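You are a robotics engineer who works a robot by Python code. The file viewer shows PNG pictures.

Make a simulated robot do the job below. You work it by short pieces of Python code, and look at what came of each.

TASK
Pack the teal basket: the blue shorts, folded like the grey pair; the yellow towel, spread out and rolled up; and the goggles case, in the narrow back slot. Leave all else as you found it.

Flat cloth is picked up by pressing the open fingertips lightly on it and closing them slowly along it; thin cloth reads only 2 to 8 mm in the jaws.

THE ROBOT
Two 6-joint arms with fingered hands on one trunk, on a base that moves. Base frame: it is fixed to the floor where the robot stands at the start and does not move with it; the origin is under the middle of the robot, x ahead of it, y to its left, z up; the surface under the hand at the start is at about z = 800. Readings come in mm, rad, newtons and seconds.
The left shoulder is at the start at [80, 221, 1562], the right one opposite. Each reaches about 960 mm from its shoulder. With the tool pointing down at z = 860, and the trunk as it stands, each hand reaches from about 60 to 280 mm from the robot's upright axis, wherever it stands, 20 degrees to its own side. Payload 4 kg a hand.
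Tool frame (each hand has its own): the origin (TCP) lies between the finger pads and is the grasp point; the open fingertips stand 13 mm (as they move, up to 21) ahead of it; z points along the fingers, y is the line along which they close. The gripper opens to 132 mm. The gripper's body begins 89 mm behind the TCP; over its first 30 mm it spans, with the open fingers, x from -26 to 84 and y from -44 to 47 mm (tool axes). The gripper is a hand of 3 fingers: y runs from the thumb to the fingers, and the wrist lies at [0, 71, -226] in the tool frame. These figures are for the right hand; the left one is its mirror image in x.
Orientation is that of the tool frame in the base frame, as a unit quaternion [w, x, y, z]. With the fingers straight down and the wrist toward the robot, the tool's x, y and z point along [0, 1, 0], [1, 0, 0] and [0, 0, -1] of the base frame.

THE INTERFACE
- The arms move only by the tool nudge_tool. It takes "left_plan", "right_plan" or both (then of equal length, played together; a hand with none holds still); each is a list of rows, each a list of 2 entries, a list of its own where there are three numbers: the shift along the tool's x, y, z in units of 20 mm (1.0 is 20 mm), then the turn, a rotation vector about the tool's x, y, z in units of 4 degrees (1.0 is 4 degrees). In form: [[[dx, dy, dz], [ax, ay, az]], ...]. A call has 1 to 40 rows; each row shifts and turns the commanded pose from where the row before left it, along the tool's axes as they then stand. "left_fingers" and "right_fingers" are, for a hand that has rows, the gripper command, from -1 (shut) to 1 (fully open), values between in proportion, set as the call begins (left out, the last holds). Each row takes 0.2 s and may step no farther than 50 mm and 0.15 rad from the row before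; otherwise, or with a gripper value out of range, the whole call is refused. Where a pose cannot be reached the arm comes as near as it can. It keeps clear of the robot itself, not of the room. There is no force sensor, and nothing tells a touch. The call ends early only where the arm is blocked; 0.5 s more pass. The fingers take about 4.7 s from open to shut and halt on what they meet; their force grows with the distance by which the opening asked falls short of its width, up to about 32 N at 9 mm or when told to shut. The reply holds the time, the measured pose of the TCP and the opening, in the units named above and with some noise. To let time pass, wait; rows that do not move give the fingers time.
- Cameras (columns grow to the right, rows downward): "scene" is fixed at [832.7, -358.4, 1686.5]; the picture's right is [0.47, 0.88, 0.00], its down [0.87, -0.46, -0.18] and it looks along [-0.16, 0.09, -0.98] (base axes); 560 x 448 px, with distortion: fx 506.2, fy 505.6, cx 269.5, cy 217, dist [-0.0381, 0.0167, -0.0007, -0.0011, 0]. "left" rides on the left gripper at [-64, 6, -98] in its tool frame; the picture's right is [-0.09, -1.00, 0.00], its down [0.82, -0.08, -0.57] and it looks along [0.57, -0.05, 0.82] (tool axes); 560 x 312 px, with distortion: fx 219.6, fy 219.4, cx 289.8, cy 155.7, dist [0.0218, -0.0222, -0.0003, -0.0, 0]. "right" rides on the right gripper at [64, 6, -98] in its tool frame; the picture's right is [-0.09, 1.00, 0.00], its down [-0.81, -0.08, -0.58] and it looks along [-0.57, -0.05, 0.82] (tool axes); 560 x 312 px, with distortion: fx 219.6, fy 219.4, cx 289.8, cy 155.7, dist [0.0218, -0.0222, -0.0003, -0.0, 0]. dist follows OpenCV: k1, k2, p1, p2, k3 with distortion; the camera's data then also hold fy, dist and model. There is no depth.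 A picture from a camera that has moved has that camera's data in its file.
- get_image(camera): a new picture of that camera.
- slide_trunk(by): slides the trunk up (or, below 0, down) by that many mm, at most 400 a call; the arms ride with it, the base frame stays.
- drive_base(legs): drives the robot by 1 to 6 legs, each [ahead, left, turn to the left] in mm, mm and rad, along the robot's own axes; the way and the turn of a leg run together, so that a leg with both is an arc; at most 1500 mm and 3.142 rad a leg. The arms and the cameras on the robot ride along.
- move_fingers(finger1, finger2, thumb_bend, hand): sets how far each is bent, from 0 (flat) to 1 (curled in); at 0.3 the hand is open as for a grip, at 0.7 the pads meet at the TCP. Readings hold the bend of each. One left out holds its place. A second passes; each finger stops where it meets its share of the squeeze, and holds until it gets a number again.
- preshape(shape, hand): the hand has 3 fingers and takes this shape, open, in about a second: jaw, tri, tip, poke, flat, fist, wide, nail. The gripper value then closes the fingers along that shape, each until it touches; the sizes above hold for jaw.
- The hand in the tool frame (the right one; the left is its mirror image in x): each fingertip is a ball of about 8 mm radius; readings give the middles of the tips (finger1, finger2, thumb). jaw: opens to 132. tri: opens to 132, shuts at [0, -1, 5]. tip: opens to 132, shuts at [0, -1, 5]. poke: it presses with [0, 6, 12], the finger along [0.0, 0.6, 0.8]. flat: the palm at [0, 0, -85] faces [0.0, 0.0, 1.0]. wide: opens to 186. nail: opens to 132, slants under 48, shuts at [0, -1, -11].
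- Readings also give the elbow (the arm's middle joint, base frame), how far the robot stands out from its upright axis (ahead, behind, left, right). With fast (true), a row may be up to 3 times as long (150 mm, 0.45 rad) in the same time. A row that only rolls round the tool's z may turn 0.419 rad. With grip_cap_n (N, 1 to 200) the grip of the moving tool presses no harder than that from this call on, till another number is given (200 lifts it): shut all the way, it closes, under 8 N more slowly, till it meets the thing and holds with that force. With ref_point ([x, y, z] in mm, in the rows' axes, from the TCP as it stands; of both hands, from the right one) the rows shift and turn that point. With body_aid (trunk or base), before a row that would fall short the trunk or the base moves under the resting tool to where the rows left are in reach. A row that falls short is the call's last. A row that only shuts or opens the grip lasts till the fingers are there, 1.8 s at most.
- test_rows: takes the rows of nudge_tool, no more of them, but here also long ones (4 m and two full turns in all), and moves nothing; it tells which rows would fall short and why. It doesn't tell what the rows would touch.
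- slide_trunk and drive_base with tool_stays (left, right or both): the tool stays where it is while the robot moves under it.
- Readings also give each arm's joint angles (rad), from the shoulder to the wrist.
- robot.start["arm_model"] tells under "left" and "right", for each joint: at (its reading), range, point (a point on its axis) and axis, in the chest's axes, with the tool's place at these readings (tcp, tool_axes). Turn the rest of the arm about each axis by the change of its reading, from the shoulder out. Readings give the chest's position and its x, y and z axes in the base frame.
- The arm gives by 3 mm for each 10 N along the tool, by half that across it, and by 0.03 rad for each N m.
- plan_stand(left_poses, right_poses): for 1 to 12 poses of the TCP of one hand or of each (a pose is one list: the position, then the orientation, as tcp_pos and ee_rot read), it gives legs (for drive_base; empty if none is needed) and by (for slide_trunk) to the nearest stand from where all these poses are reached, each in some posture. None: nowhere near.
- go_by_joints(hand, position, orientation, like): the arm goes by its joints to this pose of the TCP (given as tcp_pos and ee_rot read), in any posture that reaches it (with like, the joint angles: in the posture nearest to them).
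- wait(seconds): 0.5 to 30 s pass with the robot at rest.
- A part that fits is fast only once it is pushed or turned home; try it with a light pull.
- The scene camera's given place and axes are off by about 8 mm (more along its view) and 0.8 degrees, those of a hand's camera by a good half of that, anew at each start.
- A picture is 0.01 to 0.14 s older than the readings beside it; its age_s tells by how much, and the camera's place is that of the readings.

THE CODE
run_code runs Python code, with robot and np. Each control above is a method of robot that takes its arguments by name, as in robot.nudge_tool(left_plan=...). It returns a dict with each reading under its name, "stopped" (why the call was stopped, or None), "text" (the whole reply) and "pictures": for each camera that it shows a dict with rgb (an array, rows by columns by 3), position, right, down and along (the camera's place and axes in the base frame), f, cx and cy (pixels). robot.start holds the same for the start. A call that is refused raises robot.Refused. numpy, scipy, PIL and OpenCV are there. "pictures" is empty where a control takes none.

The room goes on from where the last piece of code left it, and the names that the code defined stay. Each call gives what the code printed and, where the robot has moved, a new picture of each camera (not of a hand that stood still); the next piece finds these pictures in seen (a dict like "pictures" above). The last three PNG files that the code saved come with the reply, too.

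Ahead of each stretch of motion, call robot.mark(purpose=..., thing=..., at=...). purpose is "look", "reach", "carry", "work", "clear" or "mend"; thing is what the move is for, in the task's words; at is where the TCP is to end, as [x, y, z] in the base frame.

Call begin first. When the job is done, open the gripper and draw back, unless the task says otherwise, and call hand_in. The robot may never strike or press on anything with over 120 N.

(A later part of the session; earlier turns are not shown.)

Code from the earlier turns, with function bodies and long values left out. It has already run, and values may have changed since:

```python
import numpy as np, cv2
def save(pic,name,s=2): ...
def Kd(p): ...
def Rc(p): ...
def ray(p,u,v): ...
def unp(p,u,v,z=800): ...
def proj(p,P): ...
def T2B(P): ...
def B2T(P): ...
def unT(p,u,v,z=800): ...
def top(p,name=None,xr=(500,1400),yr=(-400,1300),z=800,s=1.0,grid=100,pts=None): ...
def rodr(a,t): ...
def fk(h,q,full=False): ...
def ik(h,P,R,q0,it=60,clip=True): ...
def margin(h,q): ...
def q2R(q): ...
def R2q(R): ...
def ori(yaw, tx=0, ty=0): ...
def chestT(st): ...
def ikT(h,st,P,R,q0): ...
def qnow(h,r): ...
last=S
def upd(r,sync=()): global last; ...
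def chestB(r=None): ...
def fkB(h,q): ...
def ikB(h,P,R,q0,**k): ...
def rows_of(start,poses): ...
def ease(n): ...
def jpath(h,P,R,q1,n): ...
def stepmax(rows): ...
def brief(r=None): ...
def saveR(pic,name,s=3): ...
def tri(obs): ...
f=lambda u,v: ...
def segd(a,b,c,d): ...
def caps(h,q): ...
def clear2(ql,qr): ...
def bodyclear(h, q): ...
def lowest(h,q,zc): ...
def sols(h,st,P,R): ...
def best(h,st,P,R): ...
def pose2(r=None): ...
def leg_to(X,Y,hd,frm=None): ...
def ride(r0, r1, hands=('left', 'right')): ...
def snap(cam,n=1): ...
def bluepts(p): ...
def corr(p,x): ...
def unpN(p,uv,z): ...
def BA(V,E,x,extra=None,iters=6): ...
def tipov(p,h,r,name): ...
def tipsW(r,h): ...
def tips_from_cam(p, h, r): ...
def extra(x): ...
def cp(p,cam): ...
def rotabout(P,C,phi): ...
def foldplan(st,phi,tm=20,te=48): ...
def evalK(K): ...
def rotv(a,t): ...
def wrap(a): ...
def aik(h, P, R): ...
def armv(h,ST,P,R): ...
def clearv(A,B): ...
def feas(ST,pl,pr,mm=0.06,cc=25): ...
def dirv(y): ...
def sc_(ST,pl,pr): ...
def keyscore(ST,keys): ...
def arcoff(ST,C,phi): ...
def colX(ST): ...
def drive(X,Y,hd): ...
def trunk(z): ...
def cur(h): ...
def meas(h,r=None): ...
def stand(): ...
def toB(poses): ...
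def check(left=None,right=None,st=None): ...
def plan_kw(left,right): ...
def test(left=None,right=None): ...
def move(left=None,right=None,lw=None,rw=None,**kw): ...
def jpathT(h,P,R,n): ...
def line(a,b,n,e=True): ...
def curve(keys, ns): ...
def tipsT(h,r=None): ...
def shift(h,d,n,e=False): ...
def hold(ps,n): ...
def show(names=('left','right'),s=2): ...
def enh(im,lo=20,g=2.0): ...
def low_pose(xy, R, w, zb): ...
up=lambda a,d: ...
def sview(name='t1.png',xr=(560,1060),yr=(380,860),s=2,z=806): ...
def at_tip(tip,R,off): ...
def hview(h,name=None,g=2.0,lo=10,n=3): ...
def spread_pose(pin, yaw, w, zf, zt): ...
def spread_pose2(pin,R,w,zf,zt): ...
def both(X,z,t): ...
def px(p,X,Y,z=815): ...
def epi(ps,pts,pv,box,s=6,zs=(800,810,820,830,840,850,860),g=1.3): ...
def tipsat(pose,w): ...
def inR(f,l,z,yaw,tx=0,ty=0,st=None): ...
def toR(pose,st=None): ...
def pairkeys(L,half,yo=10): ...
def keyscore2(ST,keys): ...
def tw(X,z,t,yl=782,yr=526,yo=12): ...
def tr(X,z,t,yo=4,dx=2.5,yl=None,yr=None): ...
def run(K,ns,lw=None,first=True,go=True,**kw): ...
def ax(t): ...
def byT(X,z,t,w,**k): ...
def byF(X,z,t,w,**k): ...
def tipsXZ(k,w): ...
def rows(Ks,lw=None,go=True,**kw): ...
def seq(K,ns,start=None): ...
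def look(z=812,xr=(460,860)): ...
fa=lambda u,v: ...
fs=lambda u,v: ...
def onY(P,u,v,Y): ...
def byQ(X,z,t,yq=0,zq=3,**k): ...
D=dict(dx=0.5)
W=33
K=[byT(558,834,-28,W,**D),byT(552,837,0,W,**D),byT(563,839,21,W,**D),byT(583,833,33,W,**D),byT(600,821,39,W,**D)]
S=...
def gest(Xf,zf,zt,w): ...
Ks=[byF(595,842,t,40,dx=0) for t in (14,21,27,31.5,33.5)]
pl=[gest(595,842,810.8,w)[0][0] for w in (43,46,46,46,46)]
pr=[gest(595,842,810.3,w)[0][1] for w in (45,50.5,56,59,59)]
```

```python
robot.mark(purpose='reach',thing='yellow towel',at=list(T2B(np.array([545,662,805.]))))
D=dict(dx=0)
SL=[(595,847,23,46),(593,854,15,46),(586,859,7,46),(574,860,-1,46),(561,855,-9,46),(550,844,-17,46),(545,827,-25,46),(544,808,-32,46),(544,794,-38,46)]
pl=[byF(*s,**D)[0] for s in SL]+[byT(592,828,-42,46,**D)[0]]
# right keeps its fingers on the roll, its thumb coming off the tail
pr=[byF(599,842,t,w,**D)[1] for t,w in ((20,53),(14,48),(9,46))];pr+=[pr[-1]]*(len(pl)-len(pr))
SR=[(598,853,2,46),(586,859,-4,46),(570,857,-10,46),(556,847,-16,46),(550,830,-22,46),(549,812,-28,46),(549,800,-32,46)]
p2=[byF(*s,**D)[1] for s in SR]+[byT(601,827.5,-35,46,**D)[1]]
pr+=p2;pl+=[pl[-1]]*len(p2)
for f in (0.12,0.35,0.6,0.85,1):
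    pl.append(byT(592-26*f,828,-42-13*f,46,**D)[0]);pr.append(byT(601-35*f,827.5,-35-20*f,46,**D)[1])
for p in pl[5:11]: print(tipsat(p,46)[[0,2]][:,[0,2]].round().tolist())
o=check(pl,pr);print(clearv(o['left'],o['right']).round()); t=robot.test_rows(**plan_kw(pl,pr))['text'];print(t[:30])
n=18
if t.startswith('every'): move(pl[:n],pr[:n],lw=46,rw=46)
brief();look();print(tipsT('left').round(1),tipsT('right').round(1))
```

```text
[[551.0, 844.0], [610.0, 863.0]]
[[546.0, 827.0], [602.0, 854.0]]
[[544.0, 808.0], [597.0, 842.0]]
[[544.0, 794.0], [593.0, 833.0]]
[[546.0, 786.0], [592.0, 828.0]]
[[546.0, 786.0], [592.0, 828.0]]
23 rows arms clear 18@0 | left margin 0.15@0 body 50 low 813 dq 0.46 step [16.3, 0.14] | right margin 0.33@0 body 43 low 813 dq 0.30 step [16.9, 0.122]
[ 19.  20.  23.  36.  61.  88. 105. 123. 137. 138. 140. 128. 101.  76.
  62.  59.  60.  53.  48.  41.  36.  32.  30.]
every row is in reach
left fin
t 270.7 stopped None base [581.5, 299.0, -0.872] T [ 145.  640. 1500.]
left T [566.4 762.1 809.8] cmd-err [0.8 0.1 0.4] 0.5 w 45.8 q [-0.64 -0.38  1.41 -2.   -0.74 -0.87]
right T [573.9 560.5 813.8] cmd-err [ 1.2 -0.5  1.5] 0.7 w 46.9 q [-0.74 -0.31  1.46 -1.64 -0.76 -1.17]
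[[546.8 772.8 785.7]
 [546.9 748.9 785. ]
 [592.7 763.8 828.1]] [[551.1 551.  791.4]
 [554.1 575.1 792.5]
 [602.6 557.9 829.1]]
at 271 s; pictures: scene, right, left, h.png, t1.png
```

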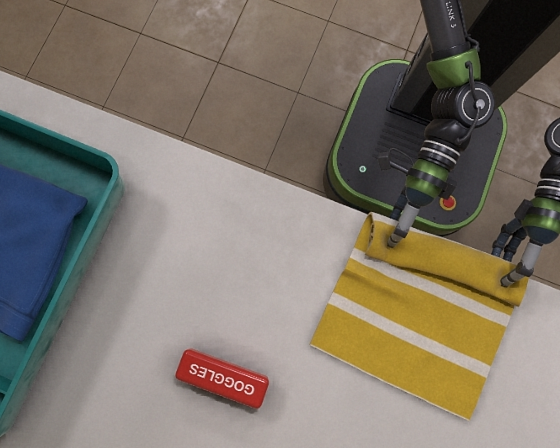

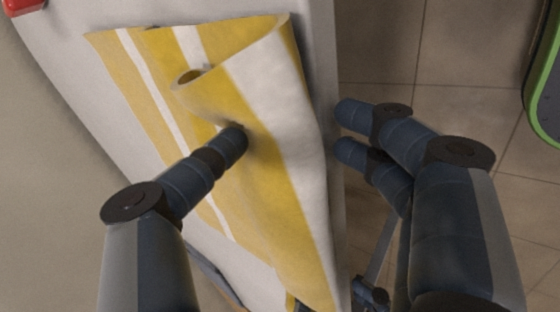

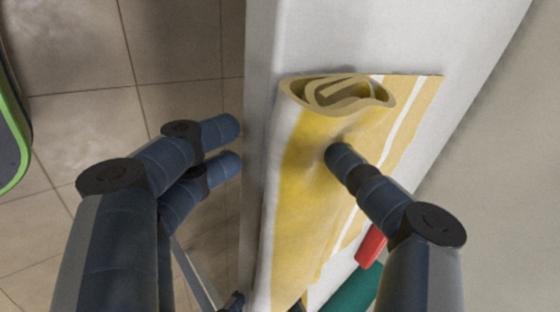

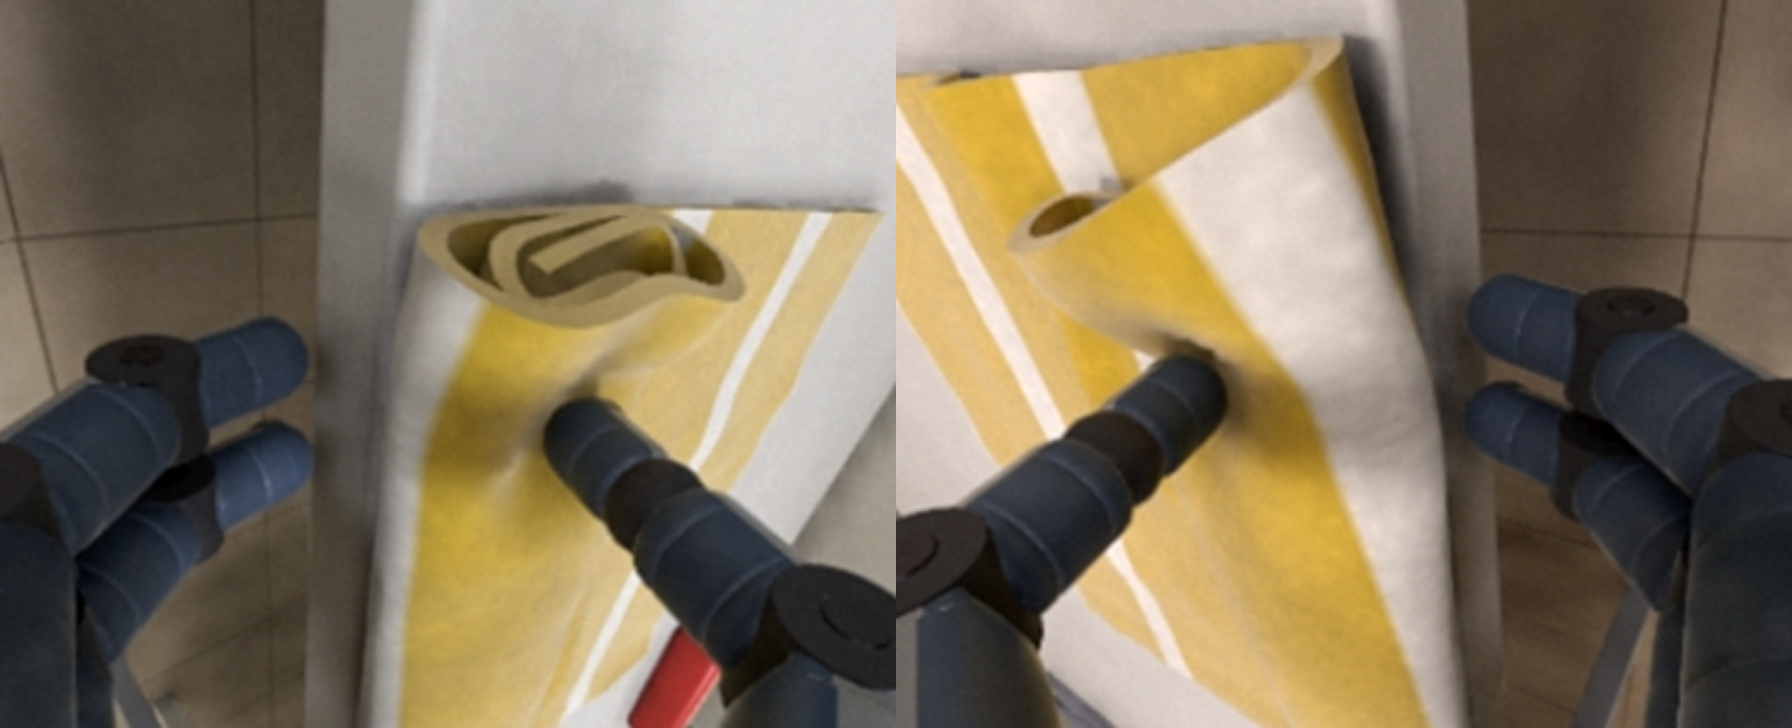

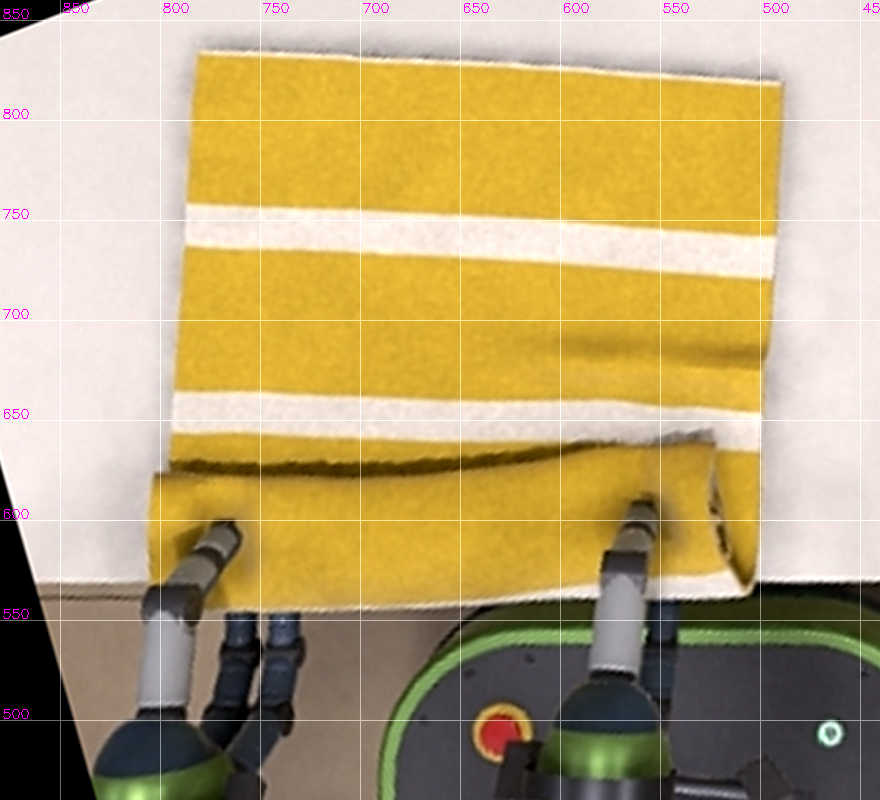

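```python
pl=[];pr=[]
for f in (0.12,0.35,0.6,0.85,1):
    pl.append(byT(592-25*f,828,-42-13*f,46,**D)[0]);pr.append(byT(601-34*f,827.5,-35-20*f,46,**D)[1])
check(pl,pr);move(pl,pr);brief()
sview('t0.png',xr=(460,860),yr=(440,880),s=2,z=812)
Ks=[byT(567,828,-55,w,**D) for w in (43,39,35,31,28,26,26,26)]
rows(Ks,lw=0,grip_cap_n=12)
brief();look();print(last['left_fingertips'],last['right_fingertips']);print(tipsT('left').round(),tipsT('right').round())
```

```text
5 rows arms clear 29@4 | left margin 0.66@4 body 51 low 813 dq 0.10 step [5.2, 0.057] | right margin 0.60@4 body 43 low 813 dq 0.13 step [7.1, 0.087]
t 272.3 stopped None base [581.5, 299.0, -0.872] T [ 145.  640. 1500.]
left T [545.9 762.2 804.3] cmd-err [0.4 0.2 0.3] 0.7 w 45.0 q [-0.82 -0.34  1.16 -2.17 -1.14 -0.61]
right T [546.1 560.  805.2] cmd-err [ 0.6 -1.   1.7] 0.3 w 45.0 q [-0.99 -0.26  1.12 -1.99 -1.25 -0.69]
8 rows arms clear 29@0 | left margin 0.67@0 body 51 low 814 dq 0.03 step [2.0, 0.0] | right margin 0.61@0 body 44 low 814 dq 0.01 step [2.0, 0.0]
t 274.5 stopped None base [581.5, 299.0, -0.872] T [ 145.  640. 1500.]
left T [551.9 762.8 812.2] cmd-err [0.6 0.8 0. ] 0.6 w 8.7 q [-0.79 -0.35  1.21 -2.19 -1.1  -0.63]
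right T [552.3 560.6 812.8] cmd-err [ 1.1 -0.4  0.6] 0.2 w 17.9 q [-0.96 -0.27  1.17 -2.   -1.21 -0.71]
[[-12.6, 2.3, 5.6], [11.3, 5.3, 5.7], [0.5, -25.7, 4.8]] [[11.6, 3.0, 5.7], [-12.4, 2.7, 5.6], [-0.1, -33.4, 3.4]]
[[555. 775. 807.]
 [554. 751. 805.]
 [570. 764. 831.]] [[555. 549. 806.]
 [556. 573. 808.]
 [574. 558. 838.]]
at 275 s; pictures: scene, right, left, t0.png, h.png, t1.png
```

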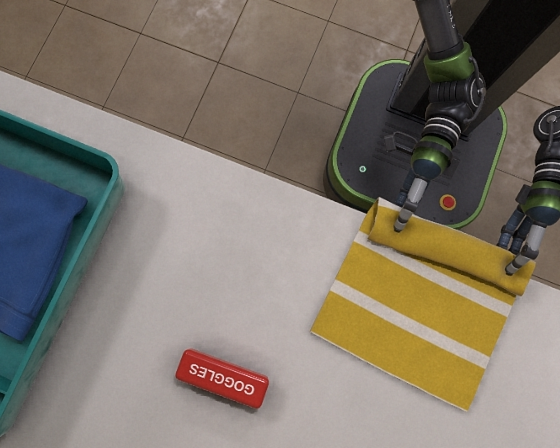

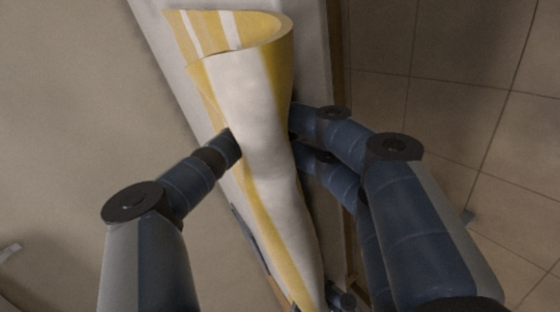

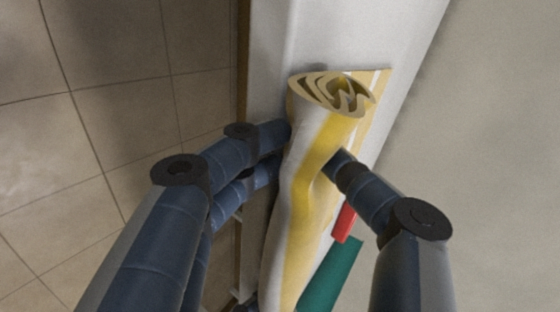

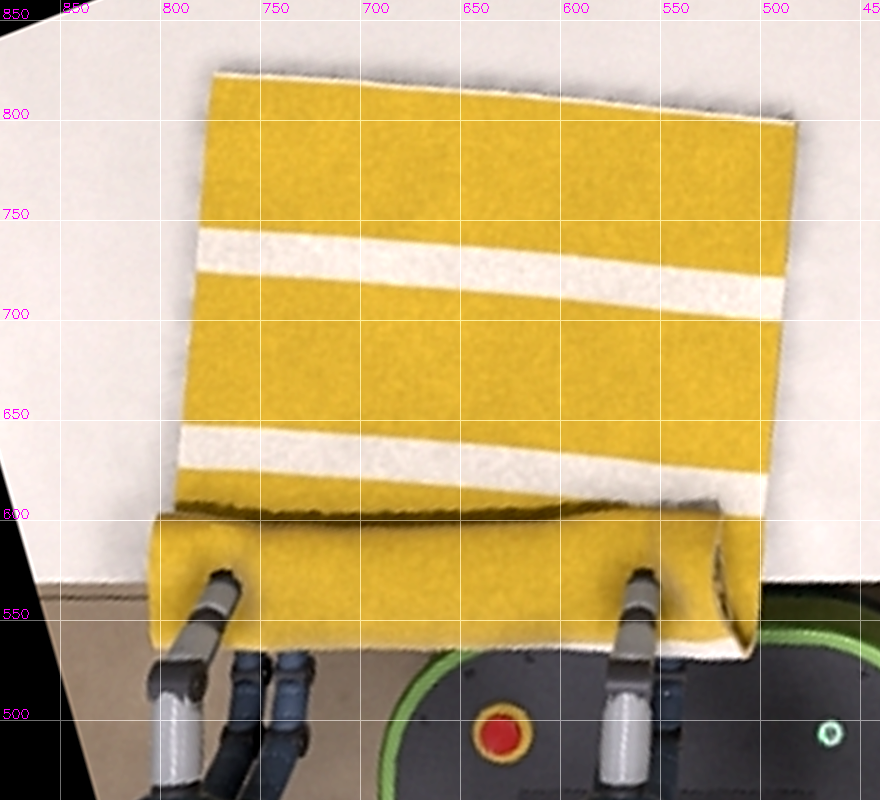

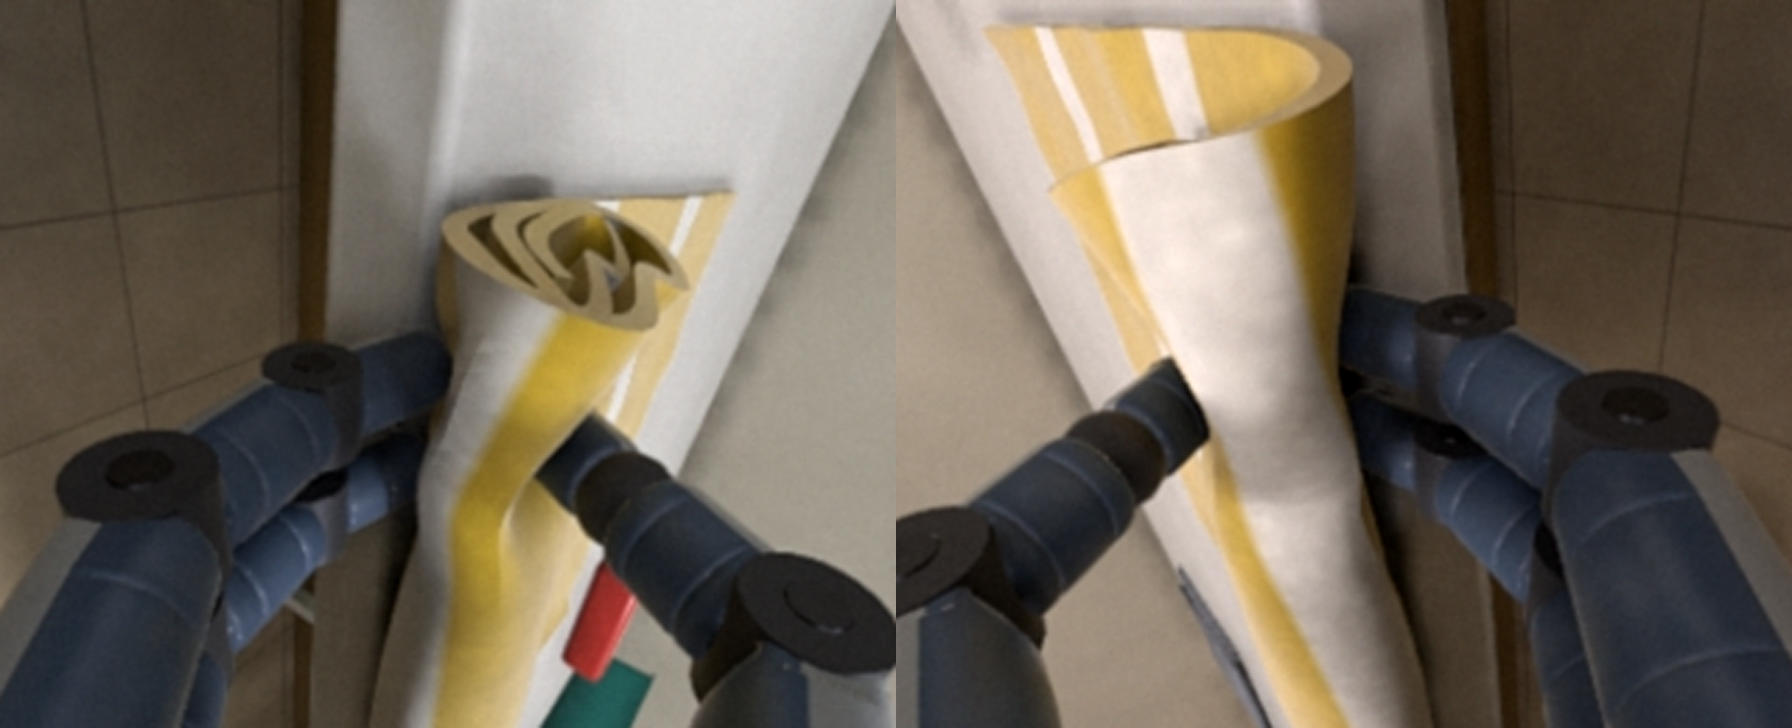

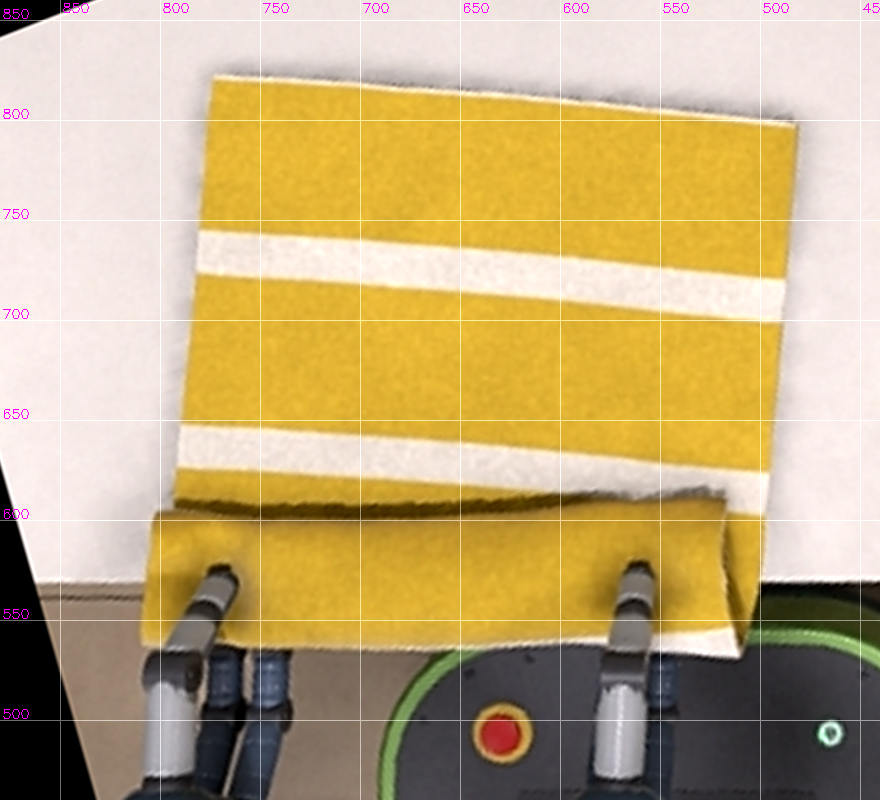

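```python
robot.mark(purpose='work',thing='yellow towel',at=list(T2B(np.array([583,662,841.]))))
KL=[(558,834,-28),(553,837,0),(564,839,21),(585,833,33),(603,820,39)]
KR=[(574,839,-28),(576,840,0),(584,840,21),(594,833,33),(601,820,39)]
K=[(byT(*l,33.4,**D)[0],byT(*r,48.8,**D)[1]) for l,r in zip(KL,KR)]
for k in K: print(k[0][0].round(),k[1][0].round())
run(K,[4,4,3,2,3])
brief();look();print(tipsT('left').round(),tipsT('right').round())
```

```text
[534. 762. 825.] [543. 561. 827.]
[527. 762. 841.] [543. 561. 844.]
[541. 762. 852.] [554. 561. 856.]
[566. 762. 850.] [568. 561. 854.]
[585. 762. 839.] [577. 561. 844.]
16 rows arms clear 18@13 | left margin 0.12@15 body 53 low 850 dq 0.35 step [12.6, 0.122] | right margin 0.27@15 body 49 low 851 dq 0.27 step [7.1, 0.122]
t 278.3 stopped None base [581.5, 299.0, -0.872] T [ 148.  641. 1500.]
left T [586.3 762.5 839.2] cmd-err [0.9 0.5 0.1] 0.5 w 9.1 q [-0.22  0.23  1.21 -0.03 -1.42 -2.88]
right T [579.1 559.9 845.2] cmd-err [ 1.7 -1.1  1.2] 0.6 w 13.5 q [-0.32  0.24  1.21 -0.06 -1.45 -2.74]
[[579. 774. 837.]
 [579. 750. 838.]
 [601. 764. 824.]] [[573. 548. 842.]
 [575. 572. 842.]
 [597. 558. 828.]]
at 279 s; pictures: scene, right, left, h.png, t1.png
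```

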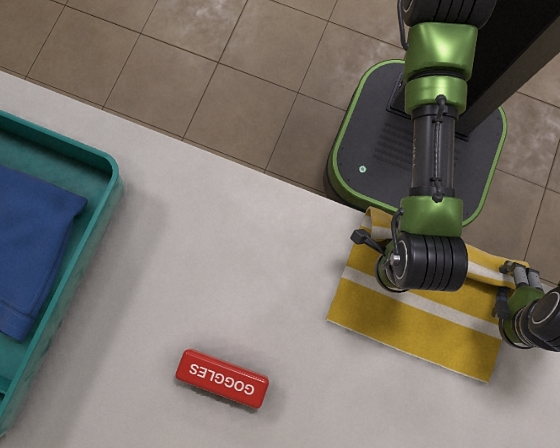

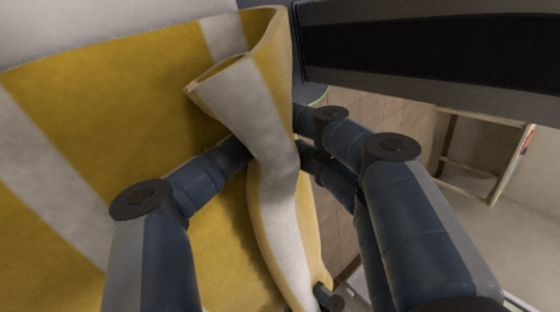

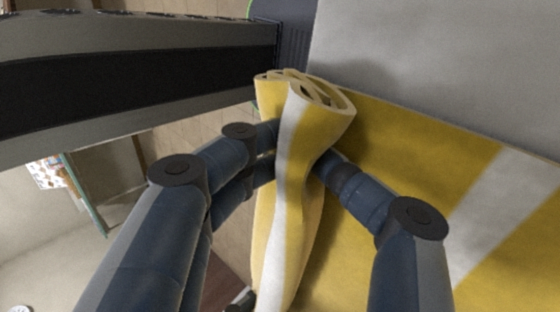

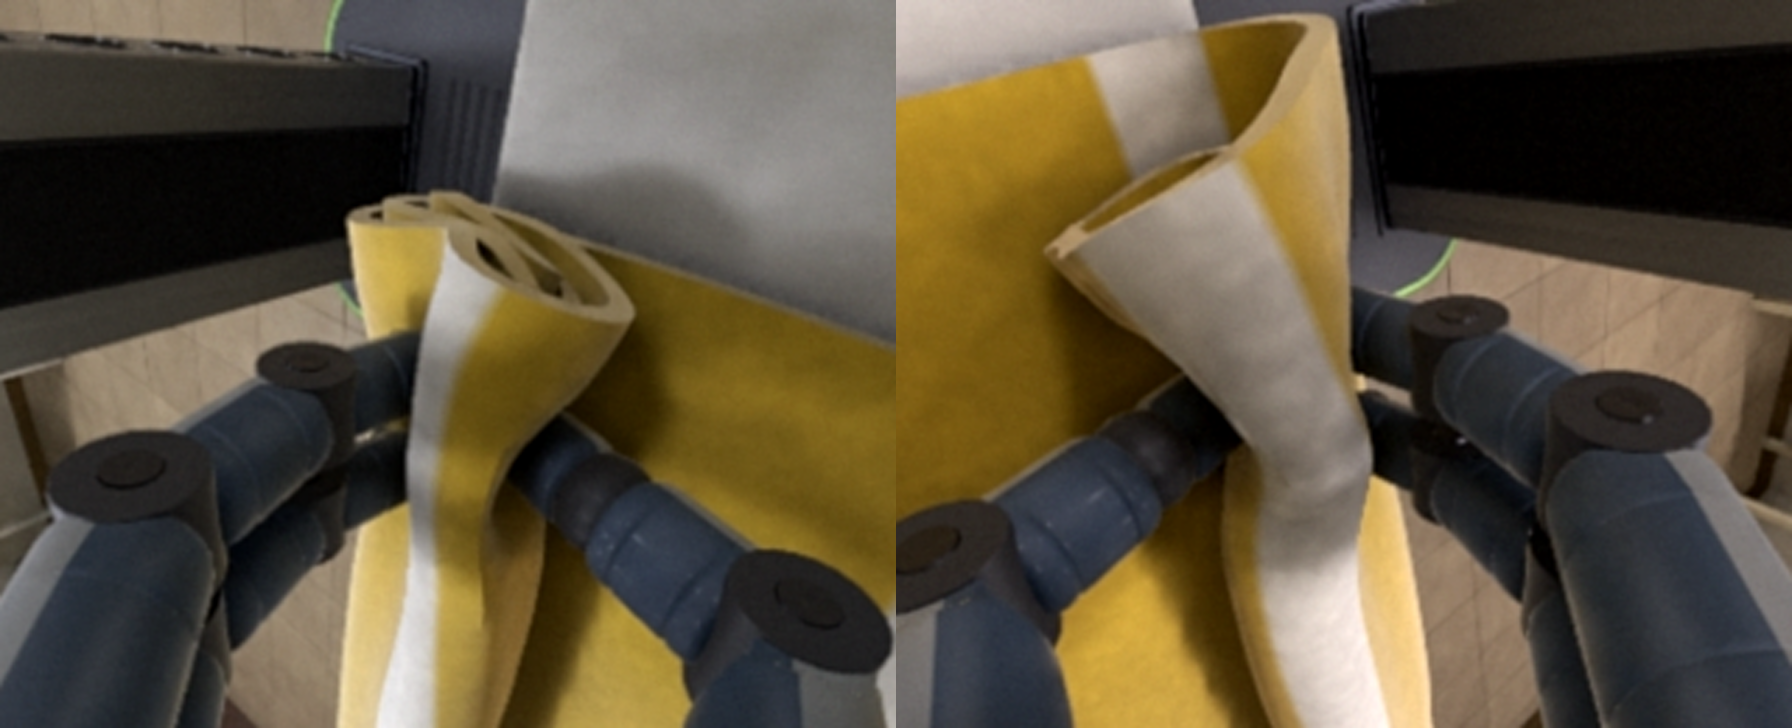

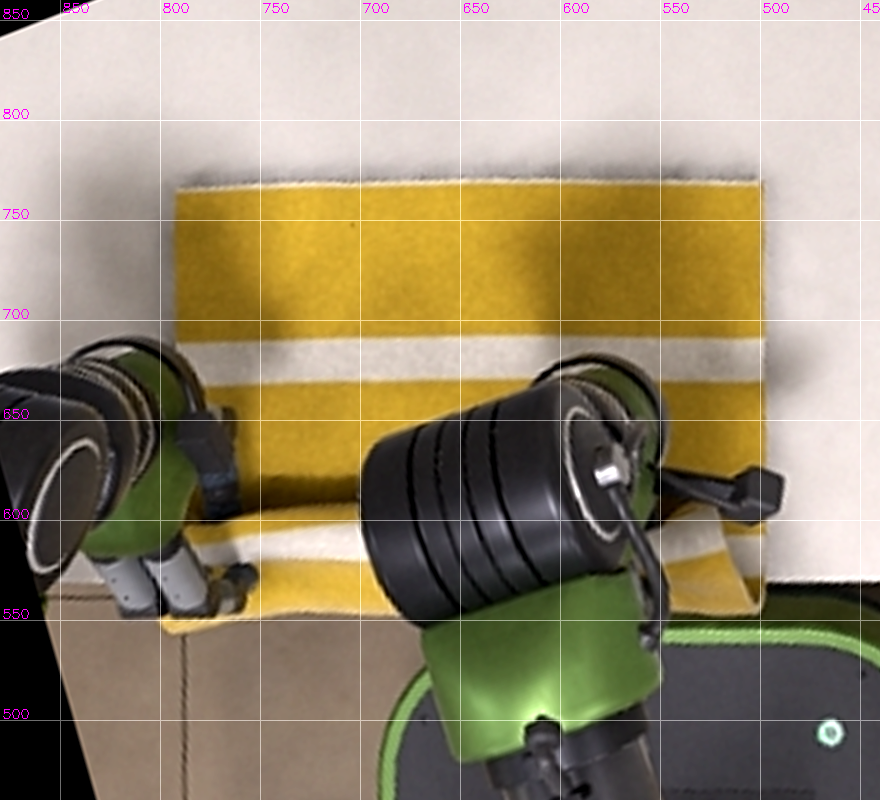

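```python
robot.mark(purpose='work',thing='yellow towel',at=list(T2B(np.array([632,662,848.]))))
SL=[(582,838,34,4.4),(586,839,29,7.8),(591,840.5,23,11.2),(596,842,17,14.6),(600,843.5,12,18),(603,845,9,21.4),(605,846,8,25),(606,846,8,28)]
SR=[(577,841.5,34,4.4),(581,842,29,7.8),(586,842.5,23,11.2),(590,843,17,14.6),(594,844,12,18),(597,845,9,21.4),(599,845.5,8,25),(600,845.5,8,28)]
Ks=[(byQ(*l[:3],yq=l[3],zq=4.6,dx=0)[0],byQ(*r[:3],yq=r[3],zq=4.6,dx=0)[1]) for l,r in zip(SL,SR)]
for k in Ks: print(k[0][0].round(),k[1][0].round(),tipsXZ(k,40)[1])
rows(Ks,lw=46)
brief();look();print(tipsT('left').round(),tipsT('right').round())
```

```text
[588. 762. 839.] [583. 561. 843.] [608.0, 822.0]
[595. 762. 839.] [590. 561. 842.] [616.0, 823.0]
[603. 762. 840.] [598. 561. 842.] [626.0, 827.0]
[611. 762. 842.] [605. 561. 843.] [635.0, 831.0]
[619. 762. 844.] [613. 561. 845.] [643.0, 835.0]
[625. 762. 846.] [619. 561. 846.] [650.0, 838.0]
[630. 762. 847.] [624. 561. 847.] [656.0, 839.0]
[634. 762. 847.] [628. 561. 846.] [659.0, 839.0]
8 rows arms clear 18@0 | left margin 0.13@0 body 69 low 1003 dq 0.08 step [8.4, 0.105] | right margin 0.29@0 body 65 low 1007 dq 0.08 step [8.1, 0.105]
t 280.7 stopped None base [581.5, 299.0, -0.872] T [ 147.  640. 1500.]
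left T [635.1 762.6 846.9] cmd-err [0.7 0.6 0.2] 0.5 w 46.4 q [-0.26  0.01  1.54 -0.19 -1.02 -2.78]
right T [629.8 560.7 847.1] cmd-err [ 1.4 -0.3  0.9] 0.5 w 47.1 q [-0.39  0.04  1.51 -0.29 -1.06 -2.6 ]
[[603. 773. 846.]
 [605. 749. 846.]
 [667. 763. 839.]] [[597. 552. 847.]
 [599. 575. 846.]
 [660. 558. 839.]]
at 281 s; pictures: scene, right, left, h.png, t1.png
```

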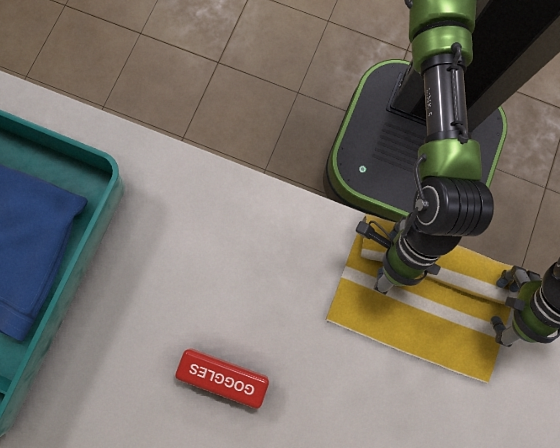

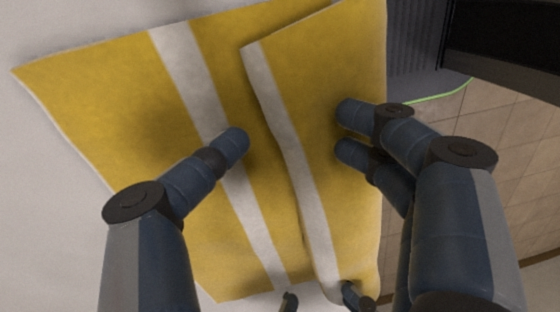

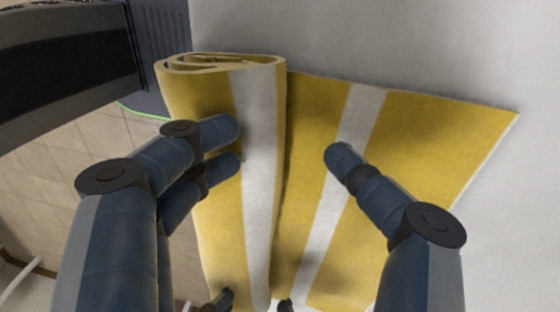

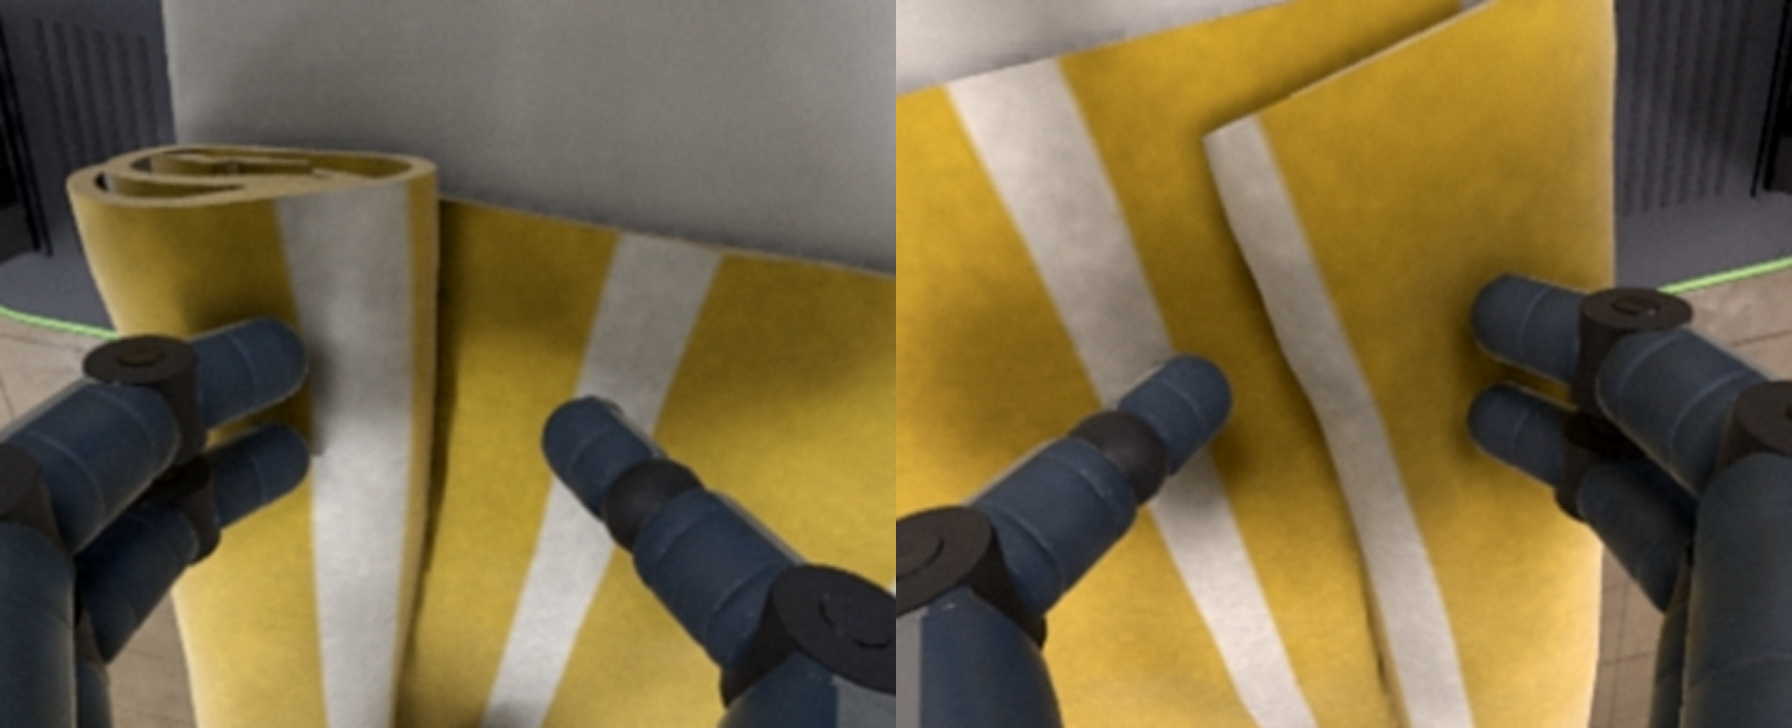

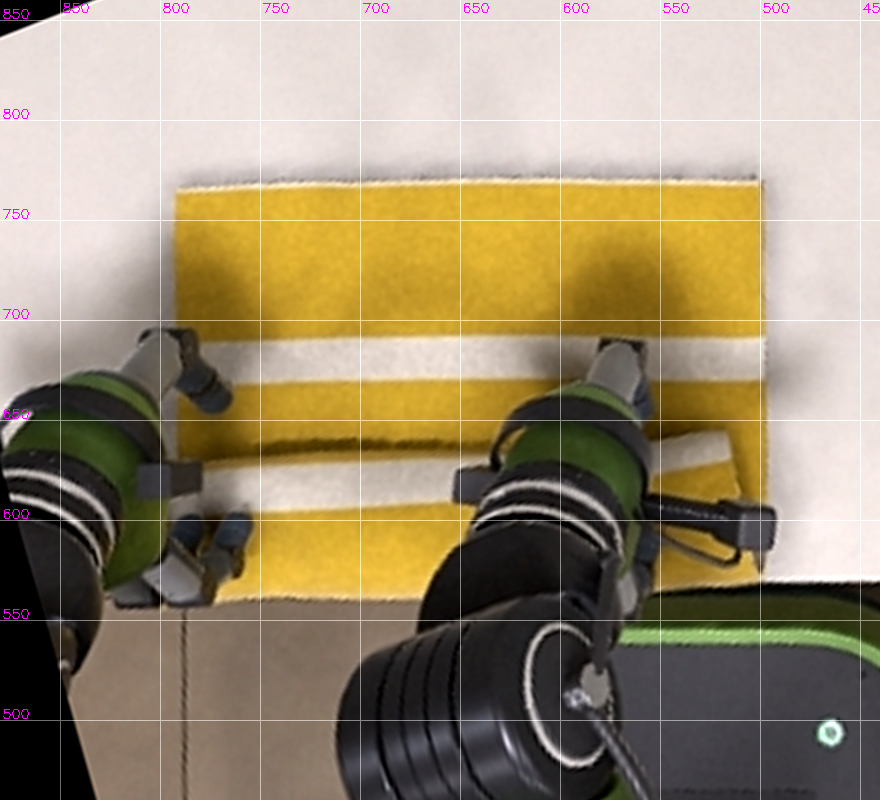

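```python
robot.mark(purpose='reach',thing='yellow towel',at=list(T2B(np.array([546,662,806.]))))
SL=[(602,857,2),(590,864,-4),(574,864,-10),(558,858,-16),(546,845,-22),(541,828,-28),(541,810,-34),(543,796,-38)]
SR=[(598,857,2),(588,864,-3),(575,864,-8),(562,858,-13),(552,846,-18),(548,831,-23),(548,816,-28),(549,803,-32)]
pl=[byF(*s,46,**D)[0] for s in SL]+[byT(594,827,-41,46,**D)[0]]
pr=[byF(*s,46,**D)[1] for s in SR]+[byT(602,830,-34,46,**D)[1]]
for p,q in zip(pl,pr): print(tipsat(p,46)[[0,2]][:,[0,2]].round().tolist(),tipsat(q,46)[[0,2]][:,[0,2]].round().tolist())
for f in (0.1,0.33,0.6,0.85,1):
    pl.append(byT(594-27*f,827,-41-14*f,46,**D)[0]);pr.append(byT(602-35*f,830,-34-21*f,46,**D)[1])
o=check(pl,pr); t=robot.test_rows(**plan_kw(pl,pr))['text'];print(t[:30])
if t.startswith('every'): move(pl,pr)
brief();look();print(tipsT('left').round(1),tipsT('right').round(1))
```

```text
[[603.0, 857.0], [665.0, 856.0]] [[597.0, 857.0], [661.0, 856.0]]
[[591.0, 864.0], [653.0, 869.0]] [[587.0, 864.0], [651.0, 868.0]]
[[575.0, 864.0], [636.0, 876.0]] [[574.0, 864.0], [637.0, 874.0]]
[[559.0, 858.0], [618.0, 876.0]] [[561.0, 858.0], [623.0, 873.0]]
[[547.0, 845.0], [604.0, 869.0]] [[551.0, 846.0], [612.0, 866.0]]
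[[541.0, 828.0], [596.0, 858.0]] [[547.0, 831.0], [606.0, 856.0]]
[[541.0, 810.0], [593.0, 846.0]] [[547.0, 816.0], [603.0, 846.0]]
[[543.0, 796.0], [592.0, 835.0]] [[548.0, 802.0], [602.0, 837.0]]
[[547.0, 785.0], [594.0, 827.0]] [[549.0, 794.0], [602.0, 830.0]]
14 rows arms clear 21@0 | left margin 0.26@0 body 51 low 812 dq 0.39 step [17.4, 0.105] | right margin 0.47@0 body 44 low 815 dq 0.25 step [14.6, 0.105]
every row is in reach
left fin
t 284.2 stopped None base [581.5, 299.0, -0.872] T [ 145.  640. 1500.]
left T [545.3 761.1 803.6] cmd-err [-0.2 -0.9  0.6] 0.7 w 46.4 q [-0.82 -0.33  1.16 -2.17 -1.14 -0.61]
right T [546.5 560.4 807.1] cmd-err [ 1.  -0.6  1.1] 0.2 w 46.0 q [-0.99 -0.26  1.13 -1.99 -1.24 -0.7 ]
[[531.7 771.8 774.6]
 [532.9 747.8 776. ]
 [566.9 762.2 828.1]] [[532.4 551.6 777.8]
 [533.6 575.3 779.6]
 [567.3 557.4 830.9]]
at 284 s; pictures: scene, right, left, h.png, t1.png
```

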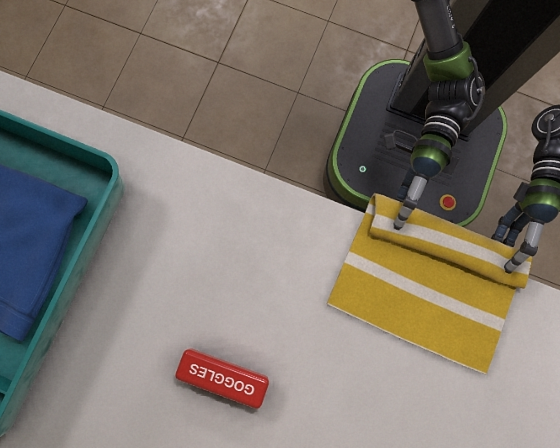

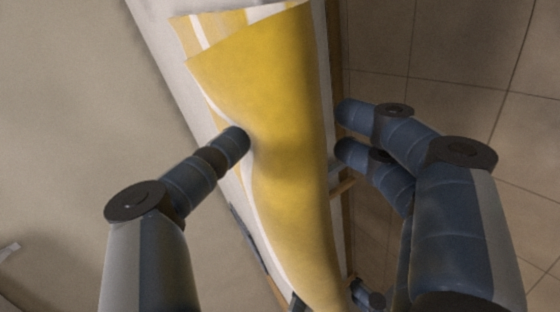

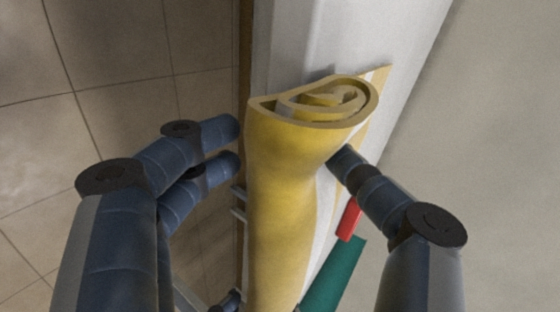

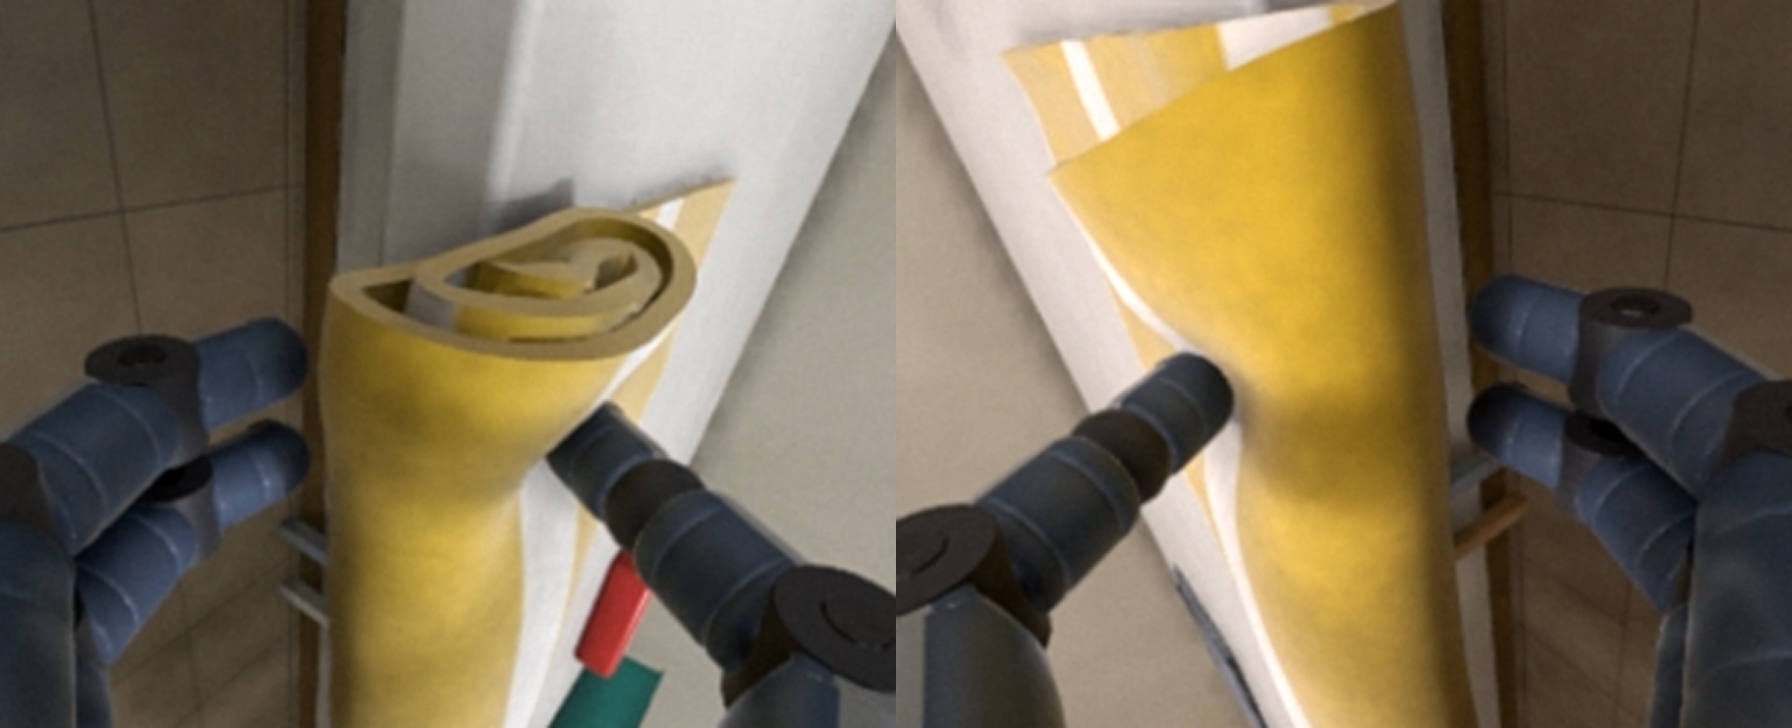

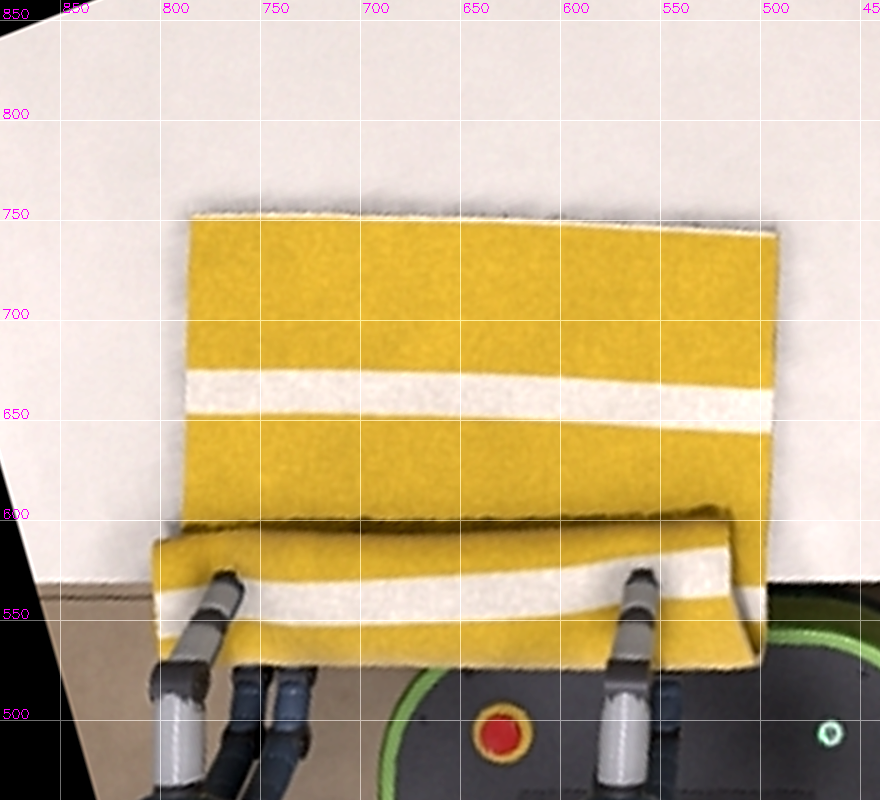

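```python
Ks=[(byT(567,827.5,-55,w,**D)[0],byT(567,830,-55,w,**D)[1]) for w in (43,39,35,32,30,28,28,28)]
rows(Ks,lw=0,grip_cap_n=12)
brief();look();print(last['left_fingertips'],last['right_fingertips']);print(tipsT('left').round(),tipsT('right').round())
```

```text
8 rows arms clear 30@0 | left margin 0.66@0 body 51 low 814 dq 0.03 step [2.0, 0.0] | right margin 0.62@0 body 44 low 816 dq 0.01 step [2.0, 0.0]
t 286.4 stopped None base [581.5, 299.0, -0.872] T [ 145.  641. 1500.]
left T [550.5 762.7 810.4] cmd-err [-0.2  0.7 -0.4] 0.5 w 24.9 q [-0.8  -0.34  1.2  -2.18 -1.11 -0.63]
right T [551.7 560.7 814.2] cmd-err [ 1.  -0.3  0.9] 0.1 w 12.7 q [-0.97 -0.27  1.18 -2.   -1.21 -0.72]
[[-10.7, 5.3, 7.0], [12.7, 8.0, 6.0], [0.1, -37.9, 5.0]] [[12.1, 7.8, 6.6], [-12.0, 7.3, 6.4], [0.3, -26.5, 4.9]]
[[553. 773. 802.]
 [551. 750. 801.]
 [576. 764. 839.]] [[552. 549. 803.]
 [553. 573. 806.]
 [571. 558. 833.]]
at 287 s; pictures: scene, right, left, h.png, t1.png
```

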